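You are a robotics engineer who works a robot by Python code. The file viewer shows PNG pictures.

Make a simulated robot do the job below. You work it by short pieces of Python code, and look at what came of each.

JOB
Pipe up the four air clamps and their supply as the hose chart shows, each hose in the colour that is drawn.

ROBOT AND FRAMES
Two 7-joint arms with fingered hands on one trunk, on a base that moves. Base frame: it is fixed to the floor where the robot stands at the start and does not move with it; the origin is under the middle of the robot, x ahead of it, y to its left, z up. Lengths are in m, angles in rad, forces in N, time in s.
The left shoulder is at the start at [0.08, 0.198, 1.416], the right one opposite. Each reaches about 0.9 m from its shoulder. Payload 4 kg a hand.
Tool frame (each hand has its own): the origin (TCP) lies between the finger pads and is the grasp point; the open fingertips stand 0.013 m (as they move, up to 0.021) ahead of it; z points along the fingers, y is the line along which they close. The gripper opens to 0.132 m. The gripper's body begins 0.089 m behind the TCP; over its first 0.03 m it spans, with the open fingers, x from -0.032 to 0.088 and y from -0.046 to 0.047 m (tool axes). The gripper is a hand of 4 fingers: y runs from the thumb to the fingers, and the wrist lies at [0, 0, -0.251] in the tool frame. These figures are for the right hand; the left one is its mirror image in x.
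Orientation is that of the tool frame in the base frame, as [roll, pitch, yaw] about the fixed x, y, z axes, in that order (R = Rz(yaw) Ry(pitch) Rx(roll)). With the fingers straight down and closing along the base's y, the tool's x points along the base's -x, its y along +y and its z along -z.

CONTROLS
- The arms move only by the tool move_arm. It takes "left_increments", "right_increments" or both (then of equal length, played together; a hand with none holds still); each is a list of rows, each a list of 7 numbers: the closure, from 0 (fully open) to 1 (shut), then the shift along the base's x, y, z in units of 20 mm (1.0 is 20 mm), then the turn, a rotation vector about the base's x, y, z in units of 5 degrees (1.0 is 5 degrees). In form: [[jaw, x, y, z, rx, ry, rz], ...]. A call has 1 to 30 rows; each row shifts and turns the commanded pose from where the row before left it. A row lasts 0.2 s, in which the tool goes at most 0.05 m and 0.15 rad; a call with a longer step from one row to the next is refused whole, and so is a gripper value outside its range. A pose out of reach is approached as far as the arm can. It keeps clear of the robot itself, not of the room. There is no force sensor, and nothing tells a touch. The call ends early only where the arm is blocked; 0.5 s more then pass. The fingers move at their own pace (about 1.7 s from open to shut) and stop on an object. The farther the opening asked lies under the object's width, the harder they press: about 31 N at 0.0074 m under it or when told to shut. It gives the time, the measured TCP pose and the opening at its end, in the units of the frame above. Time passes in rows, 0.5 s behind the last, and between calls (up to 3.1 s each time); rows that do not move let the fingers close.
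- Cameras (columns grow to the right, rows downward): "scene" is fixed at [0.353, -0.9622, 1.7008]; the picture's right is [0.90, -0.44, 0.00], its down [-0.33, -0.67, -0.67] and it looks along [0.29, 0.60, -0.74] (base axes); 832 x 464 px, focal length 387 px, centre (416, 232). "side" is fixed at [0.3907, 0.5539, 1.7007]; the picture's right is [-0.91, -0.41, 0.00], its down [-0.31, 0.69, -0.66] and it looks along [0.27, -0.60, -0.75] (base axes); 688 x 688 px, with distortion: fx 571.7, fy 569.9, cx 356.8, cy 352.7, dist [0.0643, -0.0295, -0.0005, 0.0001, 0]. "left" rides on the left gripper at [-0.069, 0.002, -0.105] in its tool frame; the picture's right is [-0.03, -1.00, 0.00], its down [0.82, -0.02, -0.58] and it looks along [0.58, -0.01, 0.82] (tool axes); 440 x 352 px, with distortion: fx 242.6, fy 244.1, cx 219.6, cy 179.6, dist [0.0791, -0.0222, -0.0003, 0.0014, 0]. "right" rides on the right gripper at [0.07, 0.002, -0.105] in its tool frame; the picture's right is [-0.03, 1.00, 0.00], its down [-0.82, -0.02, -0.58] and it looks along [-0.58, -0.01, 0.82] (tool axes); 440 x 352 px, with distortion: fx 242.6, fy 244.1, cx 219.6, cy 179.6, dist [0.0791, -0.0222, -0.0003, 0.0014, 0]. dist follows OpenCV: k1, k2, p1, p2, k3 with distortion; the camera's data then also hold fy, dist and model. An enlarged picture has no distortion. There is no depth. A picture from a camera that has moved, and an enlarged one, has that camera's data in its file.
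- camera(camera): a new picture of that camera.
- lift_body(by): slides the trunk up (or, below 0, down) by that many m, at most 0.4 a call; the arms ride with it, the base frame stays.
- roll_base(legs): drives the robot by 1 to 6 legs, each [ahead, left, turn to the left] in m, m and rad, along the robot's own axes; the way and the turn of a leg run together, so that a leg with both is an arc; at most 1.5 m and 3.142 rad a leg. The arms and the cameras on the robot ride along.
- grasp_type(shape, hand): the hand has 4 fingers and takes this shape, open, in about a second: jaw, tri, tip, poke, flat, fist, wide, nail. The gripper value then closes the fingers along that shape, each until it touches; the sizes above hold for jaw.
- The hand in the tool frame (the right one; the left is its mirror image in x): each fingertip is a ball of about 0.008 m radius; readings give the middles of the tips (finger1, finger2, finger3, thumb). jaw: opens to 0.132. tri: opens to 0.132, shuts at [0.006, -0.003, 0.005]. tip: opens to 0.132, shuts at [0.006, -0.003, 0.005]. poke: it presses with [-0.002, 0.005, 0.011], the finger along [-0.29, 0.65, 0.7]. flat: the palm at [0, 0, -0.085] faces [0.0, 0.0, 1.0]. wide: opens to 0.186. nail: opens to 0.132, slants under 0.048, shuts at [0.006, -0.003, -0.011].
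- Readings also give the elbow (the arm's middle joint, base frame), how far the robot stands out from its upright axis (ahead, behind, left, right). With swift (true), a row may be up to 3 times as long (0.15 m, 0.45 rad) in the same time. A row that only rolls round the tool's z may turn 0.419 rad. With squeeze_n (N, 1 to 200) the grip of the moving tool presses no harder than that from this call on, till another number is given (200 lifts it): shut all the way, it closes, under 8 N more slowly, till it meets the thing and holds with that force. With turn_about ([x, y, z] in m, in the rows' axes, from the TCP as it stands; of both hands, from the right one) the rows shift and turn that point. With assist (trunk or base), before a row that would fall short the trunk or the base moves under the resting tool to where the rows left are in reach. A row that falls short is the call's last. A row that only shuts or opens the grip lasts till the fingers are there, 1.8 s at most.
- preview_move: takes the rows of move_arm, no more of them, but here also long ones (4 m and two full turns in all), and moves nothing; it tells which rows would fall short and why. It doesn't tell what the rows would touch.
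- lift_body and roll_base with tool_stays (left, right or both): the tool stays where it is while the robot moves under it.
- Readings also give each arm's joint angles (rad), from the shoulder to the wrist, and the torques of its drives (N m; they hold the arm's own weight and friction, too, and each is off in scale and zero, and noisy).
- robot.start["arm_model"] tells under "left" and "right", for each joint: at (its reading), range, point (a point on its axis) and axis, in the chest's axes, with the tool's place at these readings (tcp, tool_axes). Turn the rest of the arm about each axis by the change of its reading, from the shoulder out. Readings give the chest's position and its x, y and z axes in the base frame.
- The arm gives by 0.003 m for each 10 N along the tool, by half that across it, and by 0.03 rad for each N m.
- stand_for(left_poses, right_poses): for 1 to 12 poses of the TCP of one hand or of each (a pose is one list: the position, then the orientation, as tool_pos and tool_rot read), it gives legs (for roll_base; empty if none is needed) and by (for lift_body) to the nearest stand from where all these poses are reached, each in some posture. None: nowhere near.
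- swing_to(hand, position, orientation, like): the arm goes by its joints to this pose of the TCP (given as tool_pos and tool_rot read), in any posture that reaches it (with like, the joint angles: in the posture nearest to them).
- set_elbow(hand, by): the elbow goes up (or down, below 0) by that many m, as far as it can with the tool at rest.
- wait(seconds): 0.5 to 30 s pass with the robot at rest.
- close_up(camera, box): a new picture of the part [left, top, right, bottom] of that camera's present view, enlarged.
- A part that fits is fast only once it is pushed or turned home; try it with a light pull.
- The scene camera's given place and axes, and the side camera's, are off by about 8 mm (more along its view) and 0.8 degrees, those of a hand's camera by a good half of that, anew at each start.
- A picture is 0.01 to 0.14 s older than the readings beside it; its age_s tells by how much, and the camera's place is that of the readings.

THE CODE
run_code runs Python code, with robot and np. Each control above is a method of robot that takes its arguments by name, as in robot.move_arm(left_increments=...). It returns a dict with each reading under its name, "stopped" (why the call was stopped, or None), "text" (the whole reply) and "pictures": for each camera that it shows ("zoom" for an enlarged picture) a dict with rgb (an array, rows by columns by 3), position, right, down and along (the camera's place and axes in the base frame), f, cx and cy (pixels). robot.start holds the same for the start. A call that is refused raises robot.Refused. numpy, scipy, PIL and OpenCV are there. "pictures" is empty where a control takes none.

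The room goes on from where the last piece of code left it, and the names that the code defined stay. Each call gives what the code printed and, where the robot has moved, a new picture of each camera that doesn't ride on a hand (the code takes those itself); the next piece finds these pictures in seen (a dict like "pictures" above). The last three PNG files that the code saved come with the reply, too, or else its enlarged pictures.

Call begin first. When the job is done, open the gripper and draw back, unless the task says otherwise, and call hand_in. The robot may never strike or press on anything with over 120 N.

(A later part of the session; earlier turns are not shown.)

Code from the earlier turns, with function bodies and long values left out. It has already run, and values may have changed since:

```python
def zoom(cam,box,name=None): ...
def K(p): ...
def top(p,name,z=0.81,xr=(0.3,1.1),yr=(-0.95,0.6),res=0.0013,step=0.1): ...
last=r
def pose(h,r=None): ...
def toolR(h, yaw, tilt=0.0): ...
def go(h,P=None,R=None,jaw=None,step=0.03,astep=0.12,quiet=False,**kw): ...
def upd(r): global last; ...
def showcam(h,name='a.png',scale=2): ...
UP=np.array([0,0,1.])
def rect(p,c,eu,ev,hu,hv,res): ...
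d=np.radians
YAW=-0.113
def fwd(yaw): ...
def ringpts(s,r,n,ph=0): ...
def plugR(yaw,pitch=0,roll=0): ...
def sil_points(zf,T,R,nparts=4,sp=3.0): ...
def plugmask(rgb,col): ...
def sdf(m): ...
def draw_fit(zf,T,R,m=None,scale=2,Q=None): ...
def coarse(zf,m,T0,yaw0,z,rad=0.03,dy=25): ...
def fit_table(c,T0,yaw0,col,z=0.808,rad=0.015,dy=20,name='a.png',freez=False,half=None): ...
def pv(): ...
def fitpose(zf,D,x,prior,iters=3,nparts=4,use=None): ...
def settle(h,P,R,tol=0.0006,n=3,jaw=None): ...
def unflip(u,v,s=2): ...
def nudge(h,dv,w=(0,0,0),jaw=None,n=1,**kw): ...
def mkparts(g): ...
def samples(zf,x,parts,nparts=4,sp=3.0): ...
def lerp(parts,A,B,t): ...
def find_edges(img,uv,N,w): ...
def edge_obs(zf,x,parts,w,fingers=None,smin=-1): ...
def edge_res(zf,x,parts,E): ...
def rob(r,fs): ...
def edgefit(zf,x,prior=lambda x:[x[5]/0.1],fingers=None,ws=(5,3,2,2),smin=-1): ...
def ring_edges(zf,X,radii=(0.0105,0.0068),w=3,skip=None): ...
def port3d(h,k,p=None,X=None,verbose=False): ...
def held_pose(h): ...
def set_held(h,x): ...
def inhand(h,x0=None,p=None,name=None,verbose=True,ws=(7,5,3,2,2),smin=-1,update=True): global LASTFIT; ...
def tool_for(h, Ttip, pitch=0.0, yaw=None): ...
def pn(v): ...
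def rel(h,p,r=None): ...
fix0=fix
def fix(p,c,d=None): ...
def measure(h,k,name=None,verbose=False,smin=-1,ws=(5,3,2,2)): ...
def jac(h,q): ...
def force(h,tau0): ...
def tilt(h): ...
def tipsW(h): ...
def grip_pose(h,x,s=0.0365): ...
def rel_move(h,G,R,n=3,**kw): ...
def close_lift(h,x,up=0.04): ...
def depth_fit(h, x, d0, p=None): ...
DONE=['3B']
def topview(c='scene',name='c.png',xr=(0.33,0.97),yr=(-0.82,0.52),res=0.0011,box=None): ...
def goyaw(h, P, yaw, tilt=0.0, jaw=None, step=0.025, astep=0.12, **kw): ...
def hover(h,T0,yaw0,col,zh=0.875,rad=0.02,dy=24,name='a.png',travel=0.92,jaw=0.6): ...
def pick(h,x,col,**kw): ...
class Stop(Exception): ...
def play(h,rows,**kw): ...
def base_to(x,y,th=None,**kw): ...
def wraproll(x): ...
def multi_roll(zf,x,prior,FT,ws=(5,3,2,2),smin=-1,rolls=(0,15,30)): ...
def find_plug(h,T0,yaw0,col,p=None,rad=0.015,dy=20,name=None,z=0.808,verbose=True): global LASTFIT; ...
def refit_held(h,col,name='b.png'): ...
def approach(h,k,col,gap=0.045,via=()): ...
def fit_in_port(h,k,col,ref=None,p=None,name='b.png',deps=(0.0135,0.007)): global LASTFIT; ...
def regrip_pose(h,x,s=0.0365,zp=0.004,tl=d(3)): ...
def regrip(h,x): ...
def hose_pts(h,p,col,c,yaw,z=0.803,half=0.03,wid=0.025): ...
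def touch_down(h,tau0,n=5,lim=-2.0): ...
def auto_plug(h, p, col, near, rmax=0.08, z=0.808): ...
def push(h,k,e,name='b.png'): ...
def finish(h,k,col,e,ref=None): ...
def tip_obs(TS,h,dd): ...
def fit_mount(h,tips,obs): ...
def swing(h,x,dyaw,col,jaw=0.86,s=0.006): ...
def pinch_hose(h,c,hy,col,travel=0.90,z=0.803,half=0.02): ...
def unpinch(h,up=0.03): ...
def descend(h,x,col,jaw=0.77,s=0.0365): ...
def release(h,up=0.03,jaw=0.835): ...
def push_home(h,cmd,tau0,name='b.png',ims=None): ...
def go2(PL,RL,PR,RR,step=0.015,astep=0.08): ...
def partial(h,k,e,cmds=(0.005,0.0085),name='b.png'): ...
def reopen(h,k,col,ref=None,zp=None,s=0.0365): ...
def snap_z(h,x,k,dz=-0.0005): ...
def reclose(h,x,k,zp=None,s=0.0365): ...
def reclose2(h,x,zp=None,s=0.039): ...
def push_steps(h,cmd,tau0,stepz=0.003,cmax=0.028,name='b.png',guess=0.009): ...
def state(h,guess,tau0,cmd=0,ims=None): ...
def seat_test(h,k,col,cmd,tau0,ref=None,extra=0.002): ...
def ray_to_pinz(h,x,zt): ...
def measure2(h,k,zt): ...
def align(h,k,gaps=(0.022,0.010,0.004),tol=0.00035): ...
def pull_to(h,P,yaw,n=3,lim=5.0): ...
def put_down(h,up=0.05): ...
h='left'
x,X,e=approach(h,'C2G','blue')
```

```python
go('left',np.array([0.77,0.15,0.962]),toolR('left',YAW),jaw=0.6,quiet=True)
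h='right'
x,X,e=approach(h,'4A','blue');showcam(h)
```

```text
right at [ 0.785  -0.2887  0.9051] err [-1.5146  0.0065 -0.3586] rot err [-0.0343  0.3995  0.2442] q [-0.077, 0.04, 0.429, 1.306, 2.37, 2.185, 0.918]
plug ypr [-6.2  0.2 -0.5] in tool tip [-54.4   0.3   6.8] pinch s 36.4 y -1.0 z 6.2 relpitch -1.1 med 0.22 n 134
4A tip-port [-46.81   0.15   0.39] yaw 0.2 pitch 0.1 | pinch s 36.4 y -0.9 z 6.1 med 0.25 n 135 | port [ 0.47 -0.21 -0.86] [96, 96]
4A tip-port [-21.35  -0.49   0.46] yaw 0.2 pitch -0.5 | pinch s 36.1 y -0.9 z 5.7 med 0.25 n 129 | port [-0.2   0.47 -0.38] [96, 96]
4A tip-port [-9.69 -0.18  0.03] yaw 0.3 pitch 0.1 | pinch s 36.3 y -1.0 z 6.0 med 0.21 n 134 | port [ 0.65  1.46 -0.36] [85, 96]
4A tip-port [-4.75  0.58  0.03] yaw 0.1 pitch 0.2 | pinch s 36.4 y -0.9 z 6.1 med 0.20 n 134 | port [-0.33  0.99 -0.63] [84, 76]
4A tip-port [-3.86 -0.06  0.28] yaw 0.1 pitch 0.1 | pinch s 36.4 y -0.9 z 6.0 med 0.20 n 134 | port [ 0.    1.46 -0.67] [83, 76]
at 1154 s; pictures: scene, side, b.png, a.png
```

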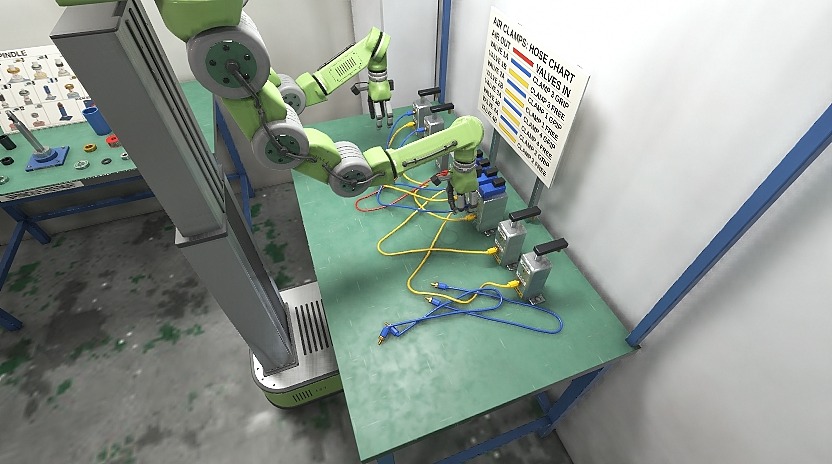

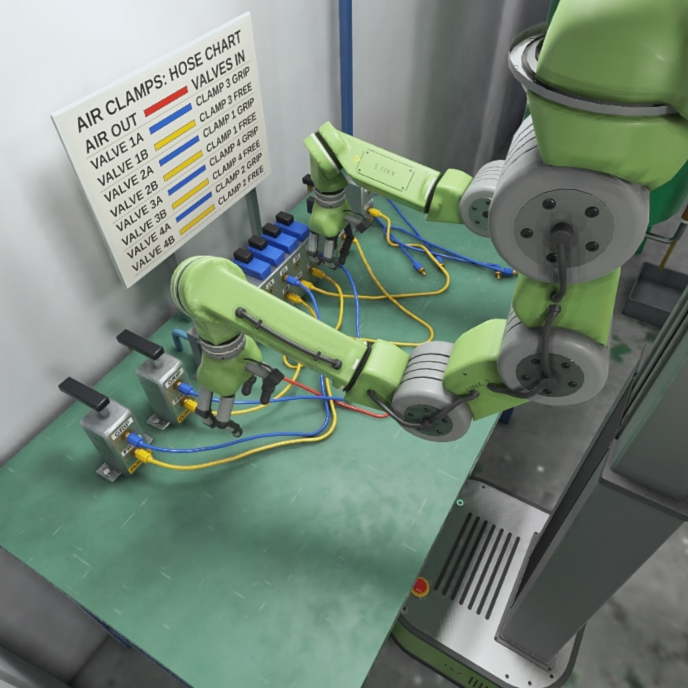

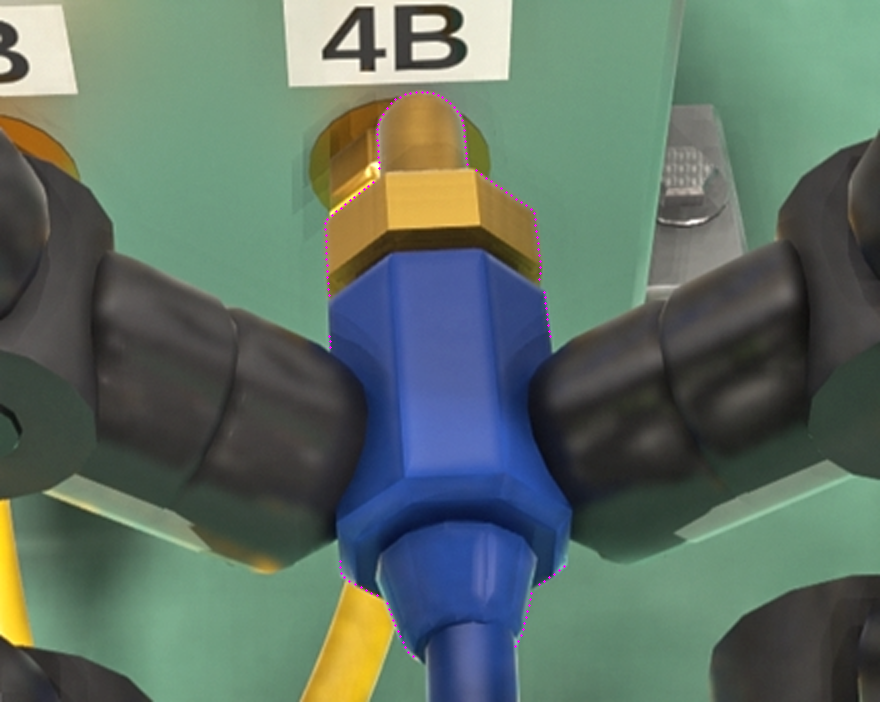

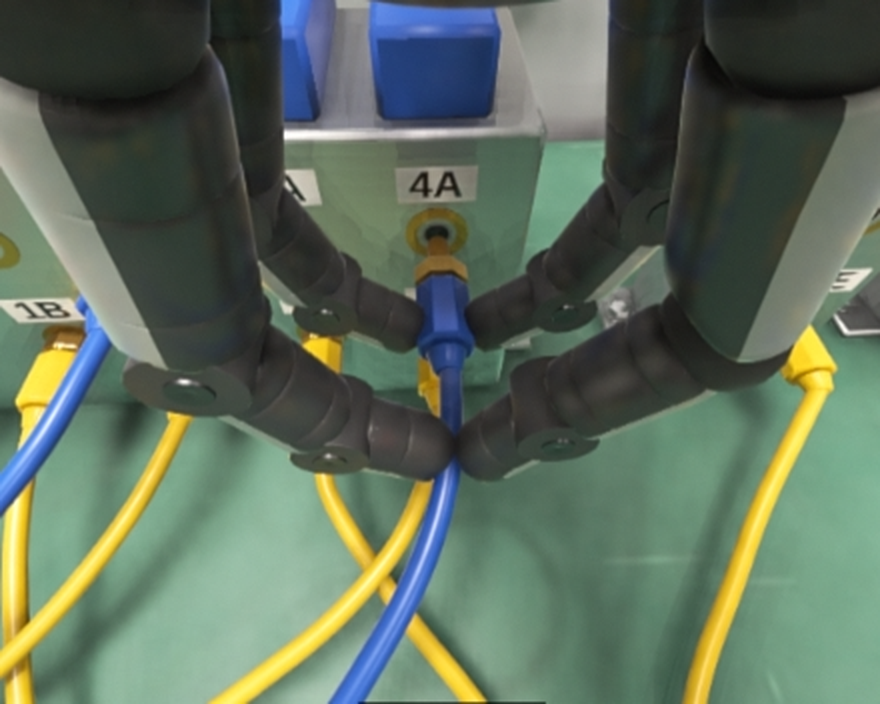

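```python
finish(h,'4A','blue',e,ref='3A');print(DONE)
```

```text
cmd 5.0 depth 3.27 (sc 0.30) F [ 3.4  0.1 -0.1] yaw 0.1 pitch 0.1 pinch s 36.2 z 5.8 med 0.26 n 97 
  cmd 16.5 depth 8.39 (sc 0.30) F [14.9  0.7 -2.5] yaw -0.1 pitch 2.3 pinch s 35.7 z 5.7 med 0.20 n 106 
  cmd 19.5 depth 12.89 (sc 0.30) F [13.2  0.1 -1. ] yaw -0.1 pitch 1.0 pinch s 35.6 z 5.6 med 0.26 n 106 
  cmd 9.8 depth 13.06 (sc 0.30) F [-6.9 -0.8  1.5] yaw 0.1 pitch -0.6 pinch s 36.3 z 5.7 med 0.19 n 102 
4A in port [16.64  0.75 -2.29] yaw 0.5 pitch 3.1 roll 44.9 depth 13.73 sc 0.30 med 0.12 n 126
['3B', 'C4F', '1B', 'C3F', '4B', 'C2F', 'IN', 'OUT', 'C1F', '2B', 'C1G', '2A', 'C2G', '4A']
at 1166 s; pictures: scene, side, b.png, c.png, a.png
```

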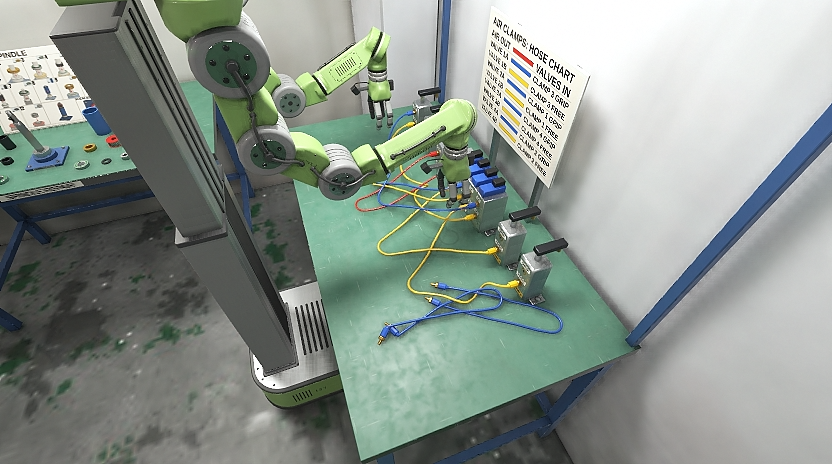

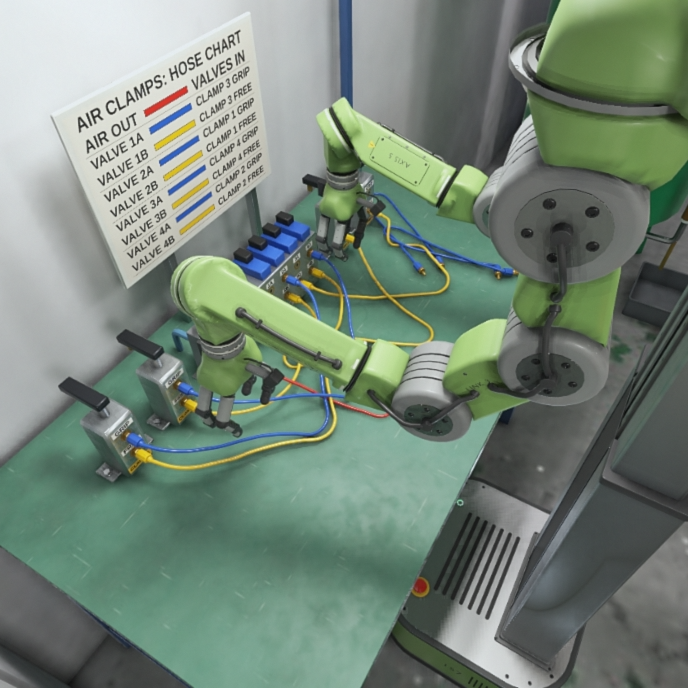

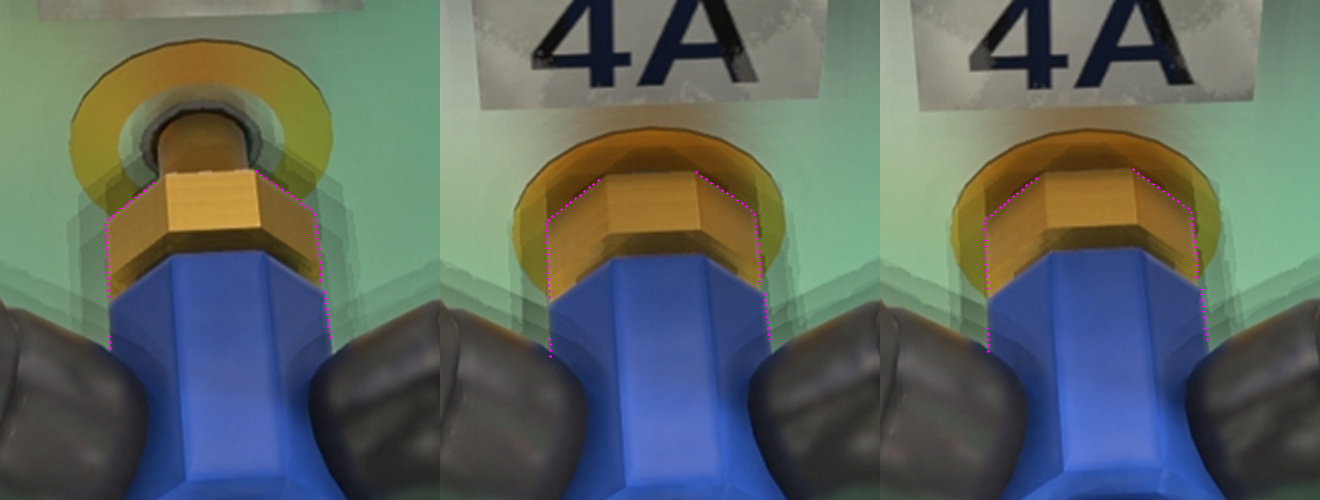

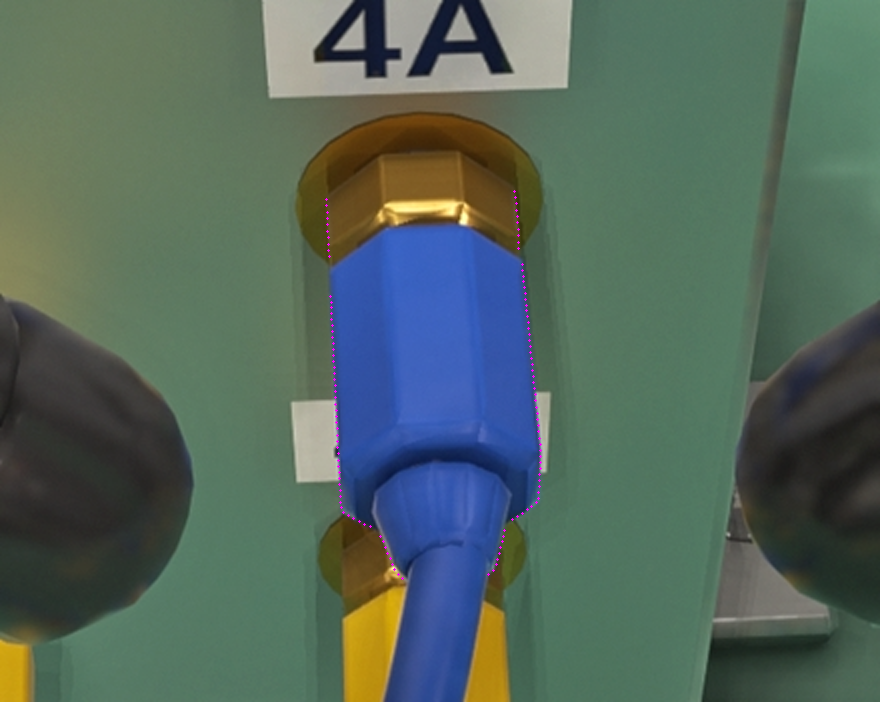

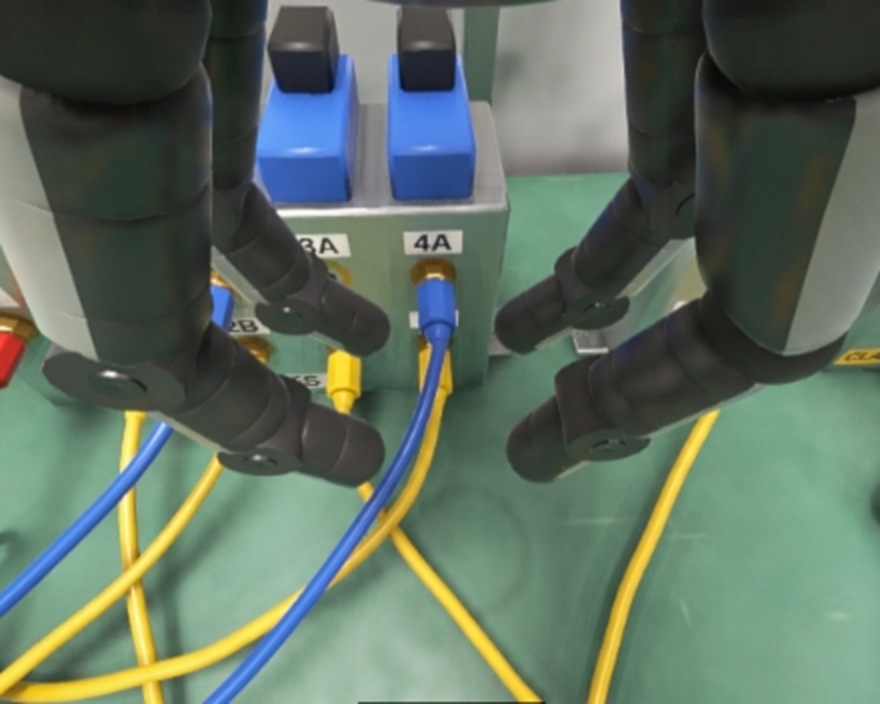

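```python
go('right',np.array([0.75,-0.29,0.962]),toolR('right',YAW),jaw=0.6,quiet=True)
base_to(0.10,-0.07)
topview('scene','a.png',(0.40,0.95),(-0.80,-0.33),0.0005,(365,250,590,400))
zoom('scene',(420,270,530,335),'b.png');zoom('scene',(365,300,445,355),'c.png')
```

```text
base [0.0975, -0.0702, -0.1] L [0.571, 0.1497, 0.9642] R [0.5477, -0.2906, 0.9632]
at 1169 s; pictures: scene, side, a.png, b.png, c.png
```

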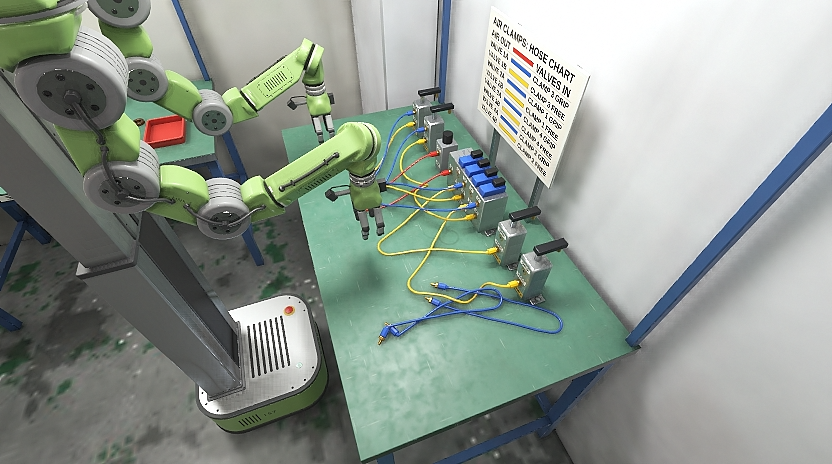

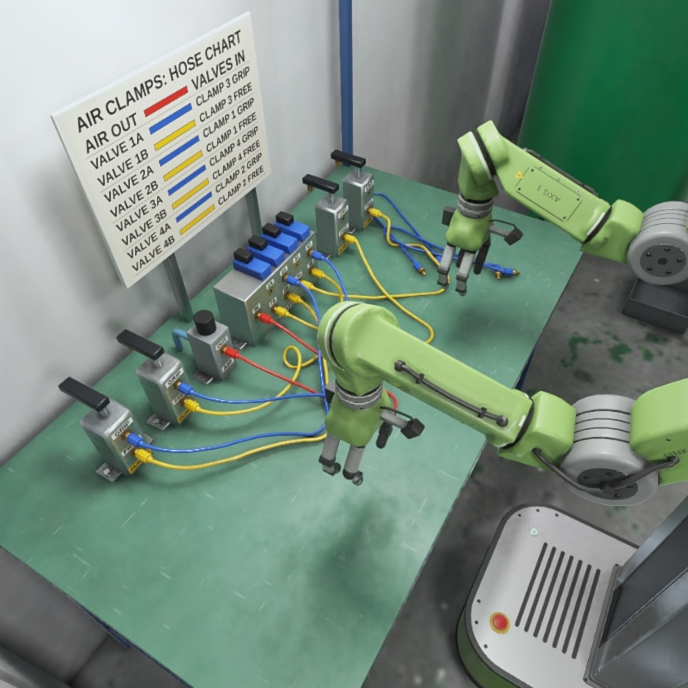

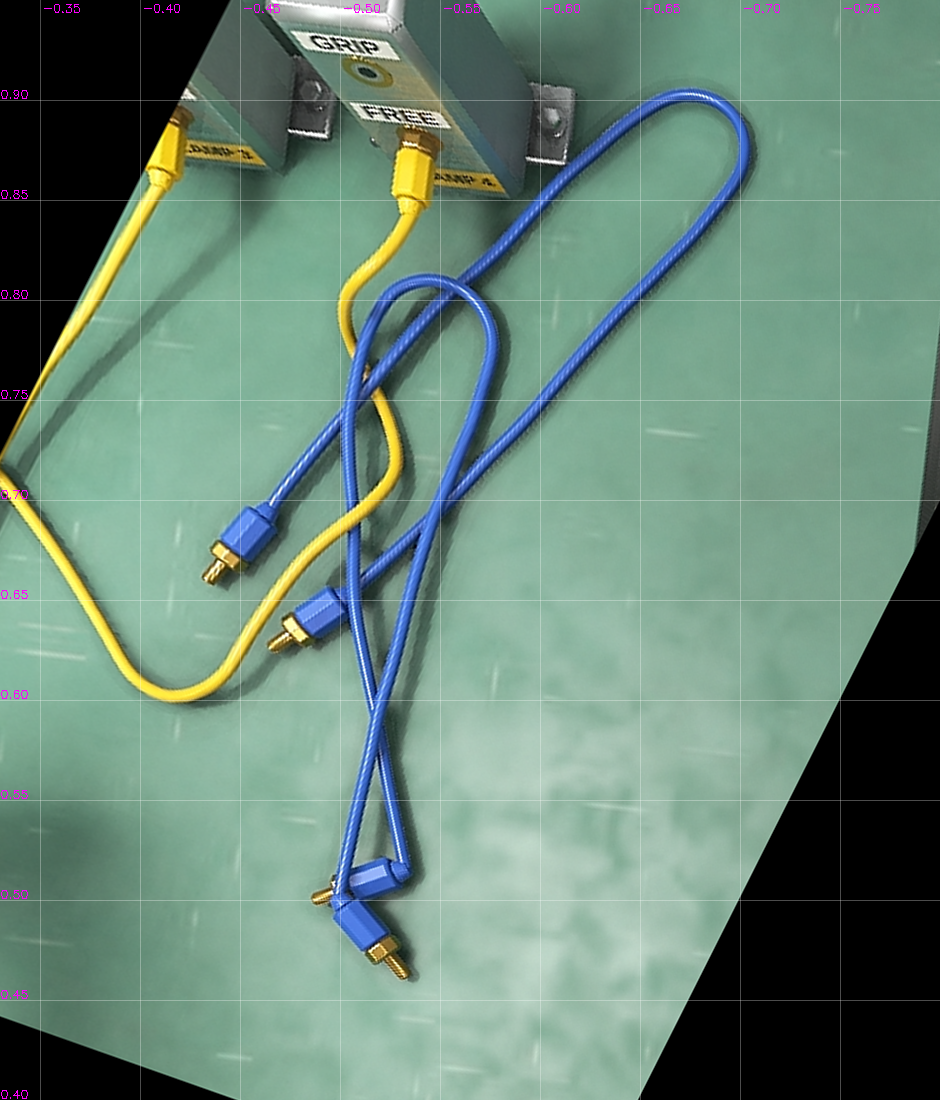

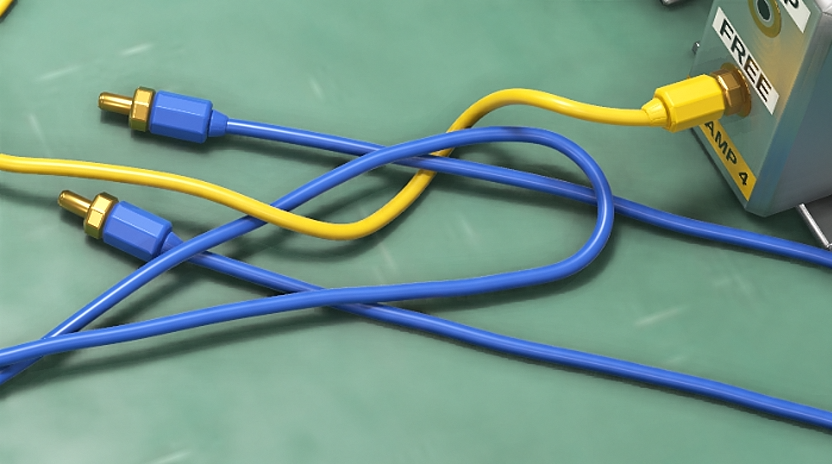

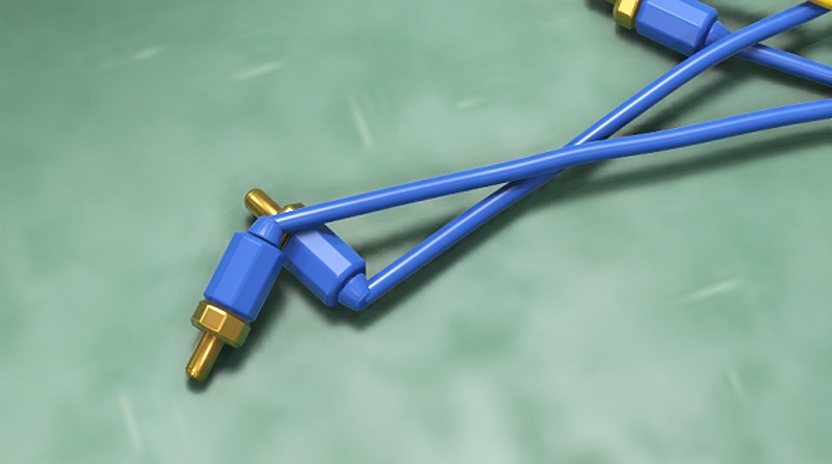

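```python
go('left',np.array([0.54,0.16,0.96]),toolR('left',YAW),quiet=True)
base_to(0.24,-0.30)
h='right'
goyaw(h,np.array([0.72,-0.555,0.93]),d(-19),jaw=0.7)
go(h,np.array([0.725,-0.56,0.875]),toolR(h,d(-19)),step=0.015,quiet=True);upd(robot.wait(seconds=0.5))
pA=fix(showcam(h),h)
pS=fix0(zoom('side',(370,190,520,290),'c.png'),'side')
go(h,np.array([0.725,-0.60,0.875]),toolR(h,d(-19)),step=0.015,quiet=True);upd(robot.wait(seconds=0.5))
pB=fix(showcam(h,'b.png'),h)
```

```text
base [0.2461, -0.3002, -0.101] L [0.6851, -0.0696, 0.96] R [0.697, -0.5193, 0.9615]
right at [ 0.7186 -0.5523  0.9343] err [-1.4  2.7  4.3] rot err [ 0.1019 -0.3377  0.1735] q [0.019, -0.002, 0.499, 1.356, 2.272, 2.344, 0.909]
at 1177 s; pictures: scene, side, a.png, c.png, b.png
```

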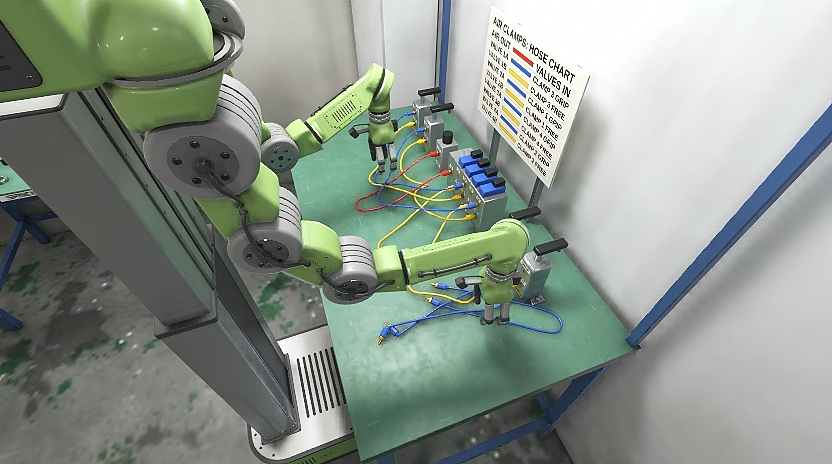

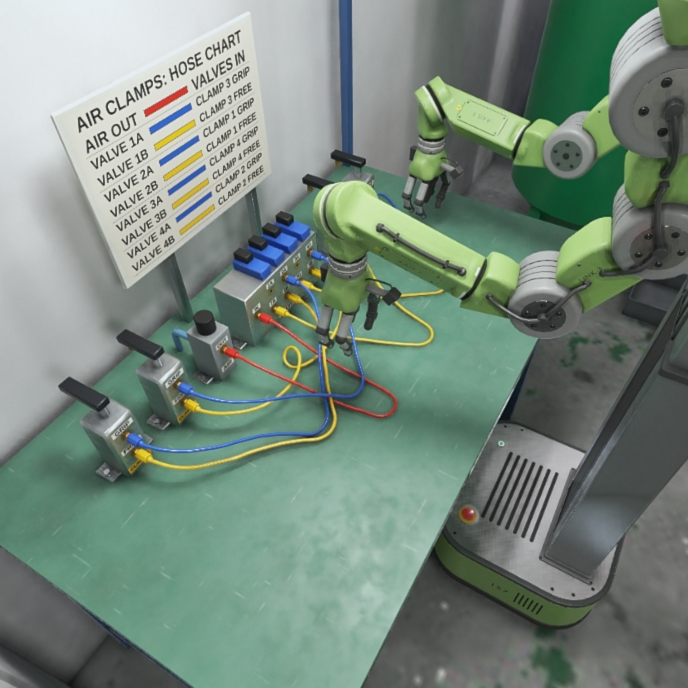

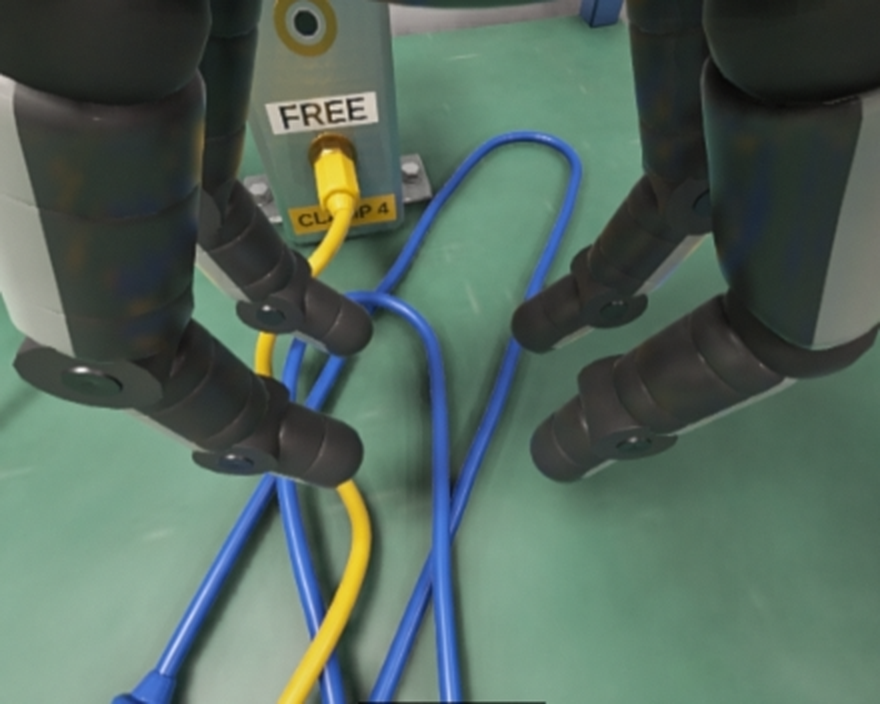

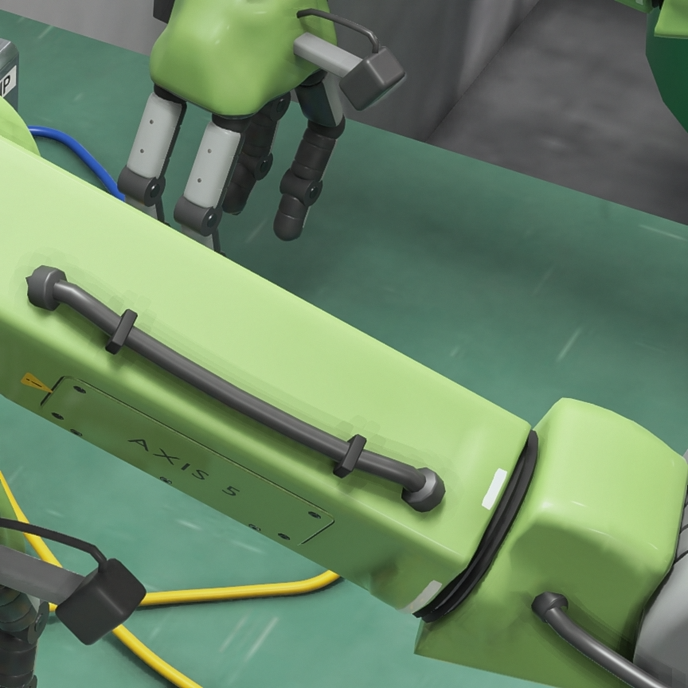

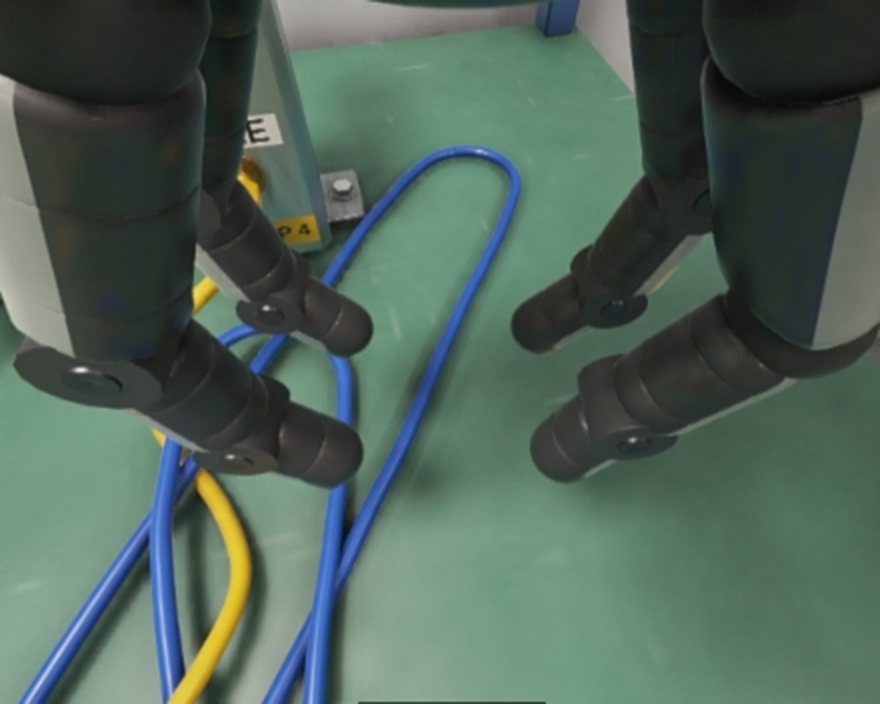

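```python
def runs(m):
    j=np.where(np.diff(np.r_[0,m.astype(int),0]))[0].reshape(-1,2);return j
f_=fwd(d(-19));l_=np.cross(UP,f_);c=np.array([0.745,-0.567])
for z in (0.803,0.81,0.817):
    print('z',z)
    for nm,pf in (('A',pA),('B',pB)):
        im,us,vs=rect(pf,np.r_[c,z],f_,l_,0.045,0.05,0.0004);m=plugmask(im,'blue')
        out=[]
        for u in (-0.04,-0.02,0,0.02,0.035):
            i=np.argmin(abs(us-u));out.append([round(1000*(vs[a]+vs[b-1])/2,1) for a,b in runs(m[:,i]) if b-a>8])
        print(' ',nm,out)
top(pA,'a.png',z=0.812,xr=(0.66,0.84),yr=(-0.65,-0.47),res=0.0002,step=0.02)
```

```text
z 0.803
  A [[np.float64(-2.0), np.float64(26.8), np.float64(48.2)], [np.float64(-12.0), np.float64(-1.0)], [np.float64(-21.4), np.float64(-1.2)], [np.float64(-29.6), np.float64(-0.4), np.float64(45.8)], [np.float64(-35.2), np.float64(1.2)]]
  B [[np.float64(-0.8), np.float64(29.4)], [np.float64(-11.2), np.float64(0.6), np.float64(39.4)], [np.float64(-21.0)], [np.float64(-29.0), np.float64(1.2)], [np.float64(-34.6), np.float64(2.8)]]
z 0.81
  A [[np.float64(-2.2), np.float64(26.2), np.float64(47.6)], [np.float64(-12.4), np.float64(-0.8)], [np.float64(-22.0), np.float64(-0.8)], [np.float64(-30.0), np.float64(0.2), np.float64(42.8)], [np.float64(2.4)]]
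  B [[np.float64(-2.4), np.float64(27.0)], [np.float64(-13.2), np.float64(-0.8), np.float64(38.2)], [np.float64(-22.8)], [np.float64(-30.6), np.float64(-0.0)], [np.float64(-36.4), np.float64(2.8), np.float64(36.4)]]
z 0.817
  A [[np.float64(-2.4), np.float64(26.0), np.float64(47.2)], [np.float64(-13.0), np.float64(-0.6)], [np.float64(-22.4), np.float64(-0.6), np.float64(45.8)], [np.float64(-30.2), np.float64(0.4), np.float64(39.6)], [np.float64(4.6)]]
  B [[np.float64(-4.0), np.float64(24.8), np.float64(47.4)], [np.float64(-15.0), np.float64(-2.2), np.float64(37.0)], [np.float64(-24.6)], [np.float64(-32.2), np.float64(-1.0)], [np.float64(-37.8), np.float64(3.4), np.float64(32.0)]]
at 1177 s; pictures: a.png
```

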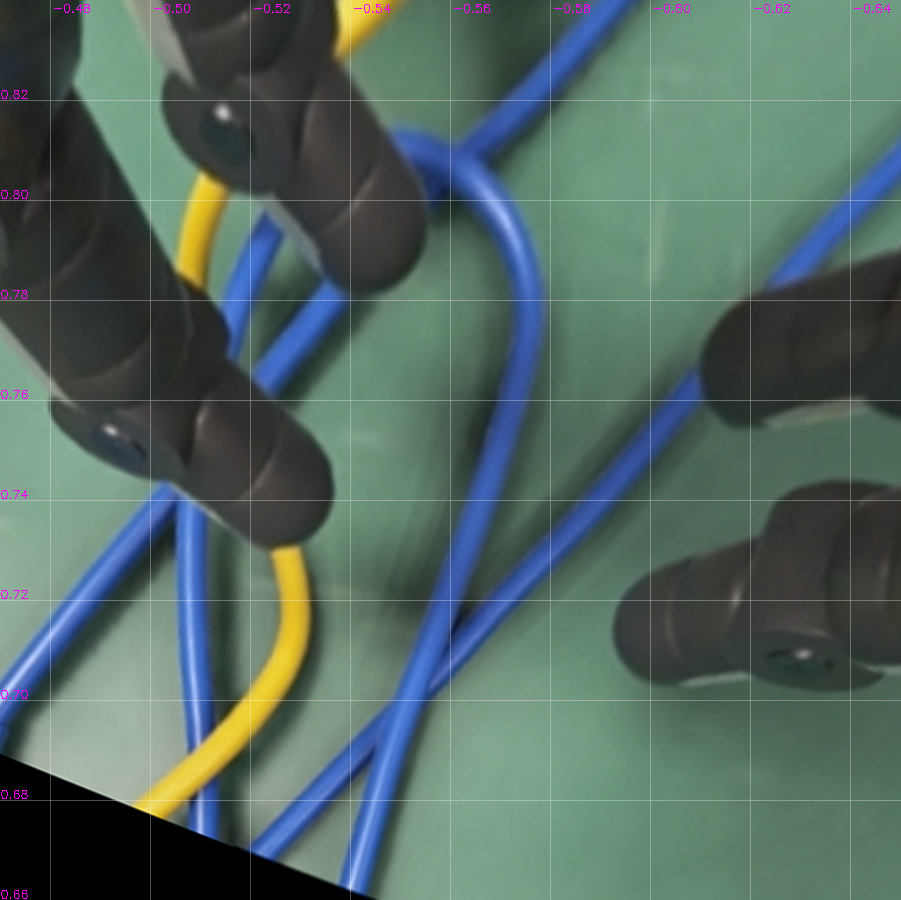

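```python
c=np.array([0.768,-0.574]);hy=d(-14)
go(h,np.r_[c,0.865],toolR(h,hy),jaw=0.86,step=0.012,quiet=True);upd(robot.wait(seconds=0.5))
showcam(h,'b.png');tau0=np.array(last[h+'_joint torques'])
rel_move(h,np.r_[c,0.83],toolR(h,hy),n=5);upd(robot.wait(seconds=0.5));print(force(h,tau0),last['right_fingertips'])
showcam(h,'a.png')
```

```text
[-1.6893  1.3897 -6.9936] [[0.0179, 0.0166, 0.0047], [-0.0185, 0.0162, 0.0045], [-0.0175, -0.0168, 0.005], [0.0195, -0.0171, 0.0052]]
at 1181 s; pictures: scene, side, b.png, a.png
```

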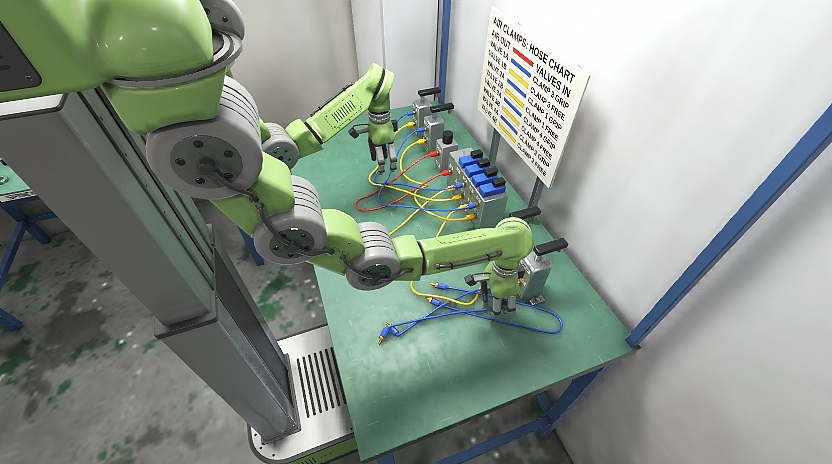

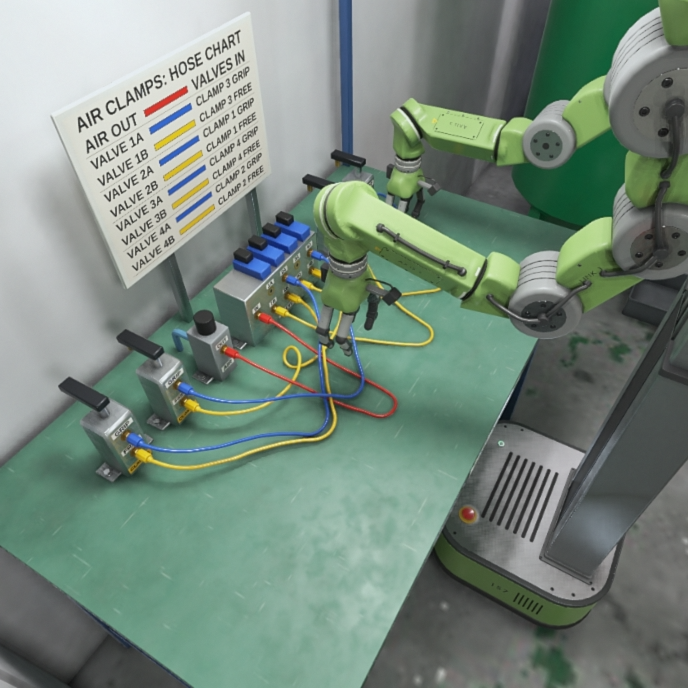

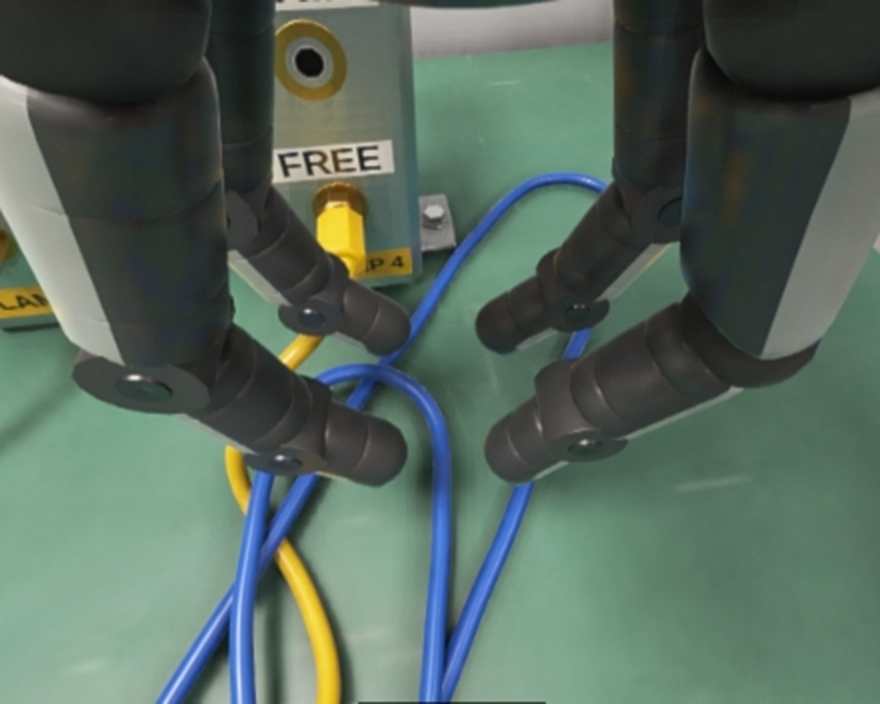

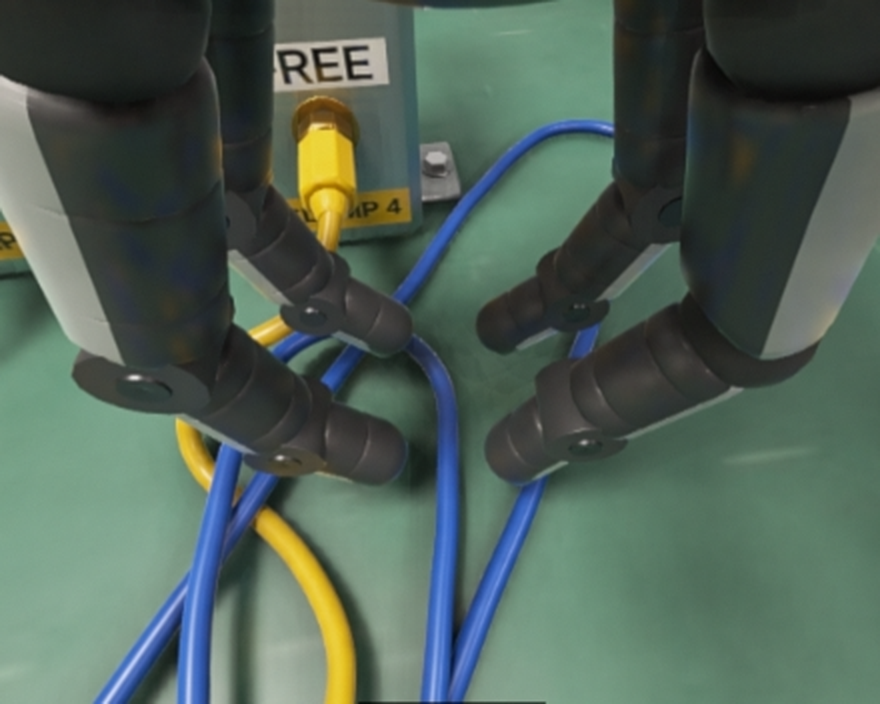

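```python
zoom('scene',(450,220,590,335),'c.png')
for i in range(3):
    nudge(h,0.008*UP,n=2);upd(robot.wait(seconds=0.5));print(pose(h)[0],force(h,tau0),last['trunk travel left (down, up)'])
for i in range(3):
    nudge(h,-0.008*UP,n=2);upd(robot.wait(seconds=0.5));print(pose(h)[0],force(h,tau0),last['trunk travel left (down, up)'])
```

```text
[ 0.7679 -0.5742  0.839 ] [-0.3474  1.0411 -2.937 ] [-0.842, -0.002]
[ 0.7684 -0.5744  0.8471] [ 0.4971 -0.1105 -0.1315] [-0.842, -0.002]
[ 0.7694 -0.5741  0.8545] [-0.1292 -0.0214  0.2568] [-0.842, -0.002]
[ 0.7694 -0.5736  0.847 ] [-0.9044  0.1545 -0.5018] [-0.842, -0.002]
[ 0.7705 -0.5745  0.8406] [-1.2456  0.3612 -3.7385] [-0.842, -0.002]
[ 0.7704 -0.5739  0.8339] [-2.5124  1.316  -7.5032] [-0.842, -0.002]
at 1189 s; pictures: scene, side, c.png
```

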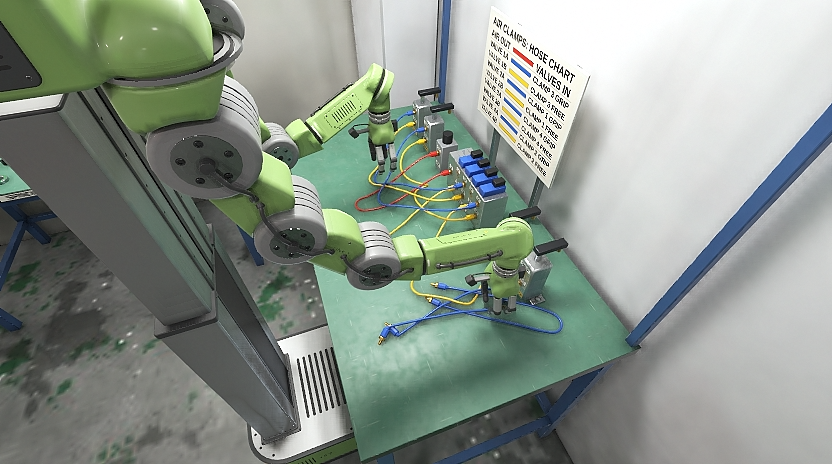

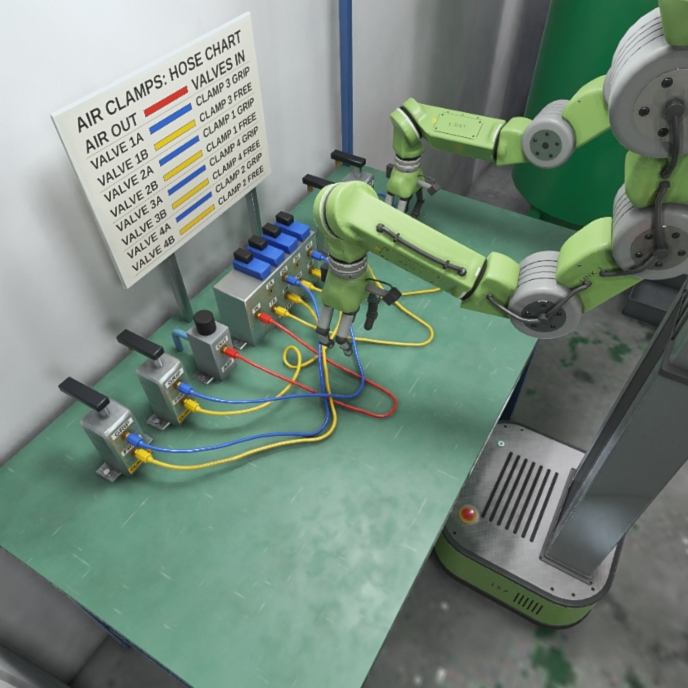

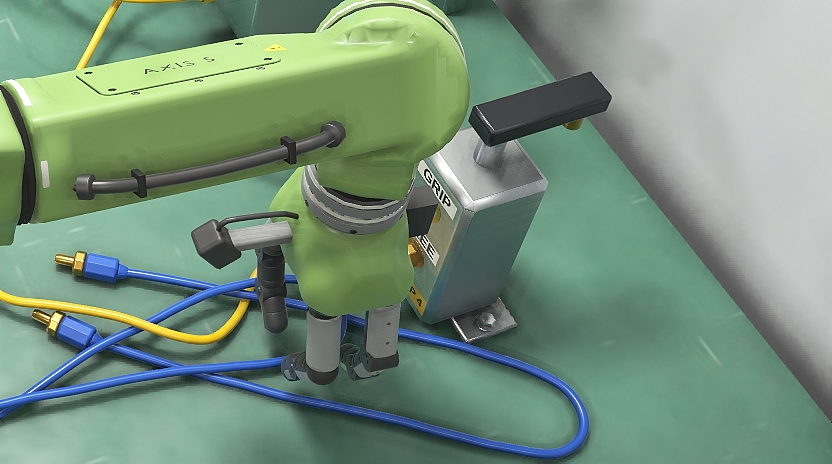

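```python
nudge(h,0.035*UP,n=4)
go(h,np.array([0.765,-0.551,0.90]),toolR(h,YAW),jaw=0.7,step=0.012,quiet=True);upd(robot.wait(seconds=0.5))
x,dep=fit_in_port(h,'C4F','yellow',ref='C4G',name='c.png')
go(h,np.array([0.70,-0.55,0.95]),toolR(h,YAW),jaw=0.6,quiet=True)
base_to(0.05,-0.32)
goyaw(h,np.array([0.455,-0.54,0.92]),d(42),jaw=0.7,quiet=True)
go(h,np.array([0.455,-0.54,0.865]),toolR(h,d(42)),quiet=True);upd(robot.wait(seconds=0.5))
p=showcam(h)
top(fix(p,h),'b.png',z=0.81,xr=(0.44,0.58),yr=(-0.58,-0.44),res=0.00016,step=0.01)
```

```text
C4F in port [12.76 -0.32  0.47] yaw -1.7 pitch 2.0 roll 1.8 depth 13.04 sc 0.30 med 0.11 n 130
base [0.0466, -0.3212, -0.101] L [0.4879, -0.0884, 0.9615] R [0.5024, -0.5681, 0.9509]
at 1199 s; pictures: scene, side, c.png, a.png, b.png
```

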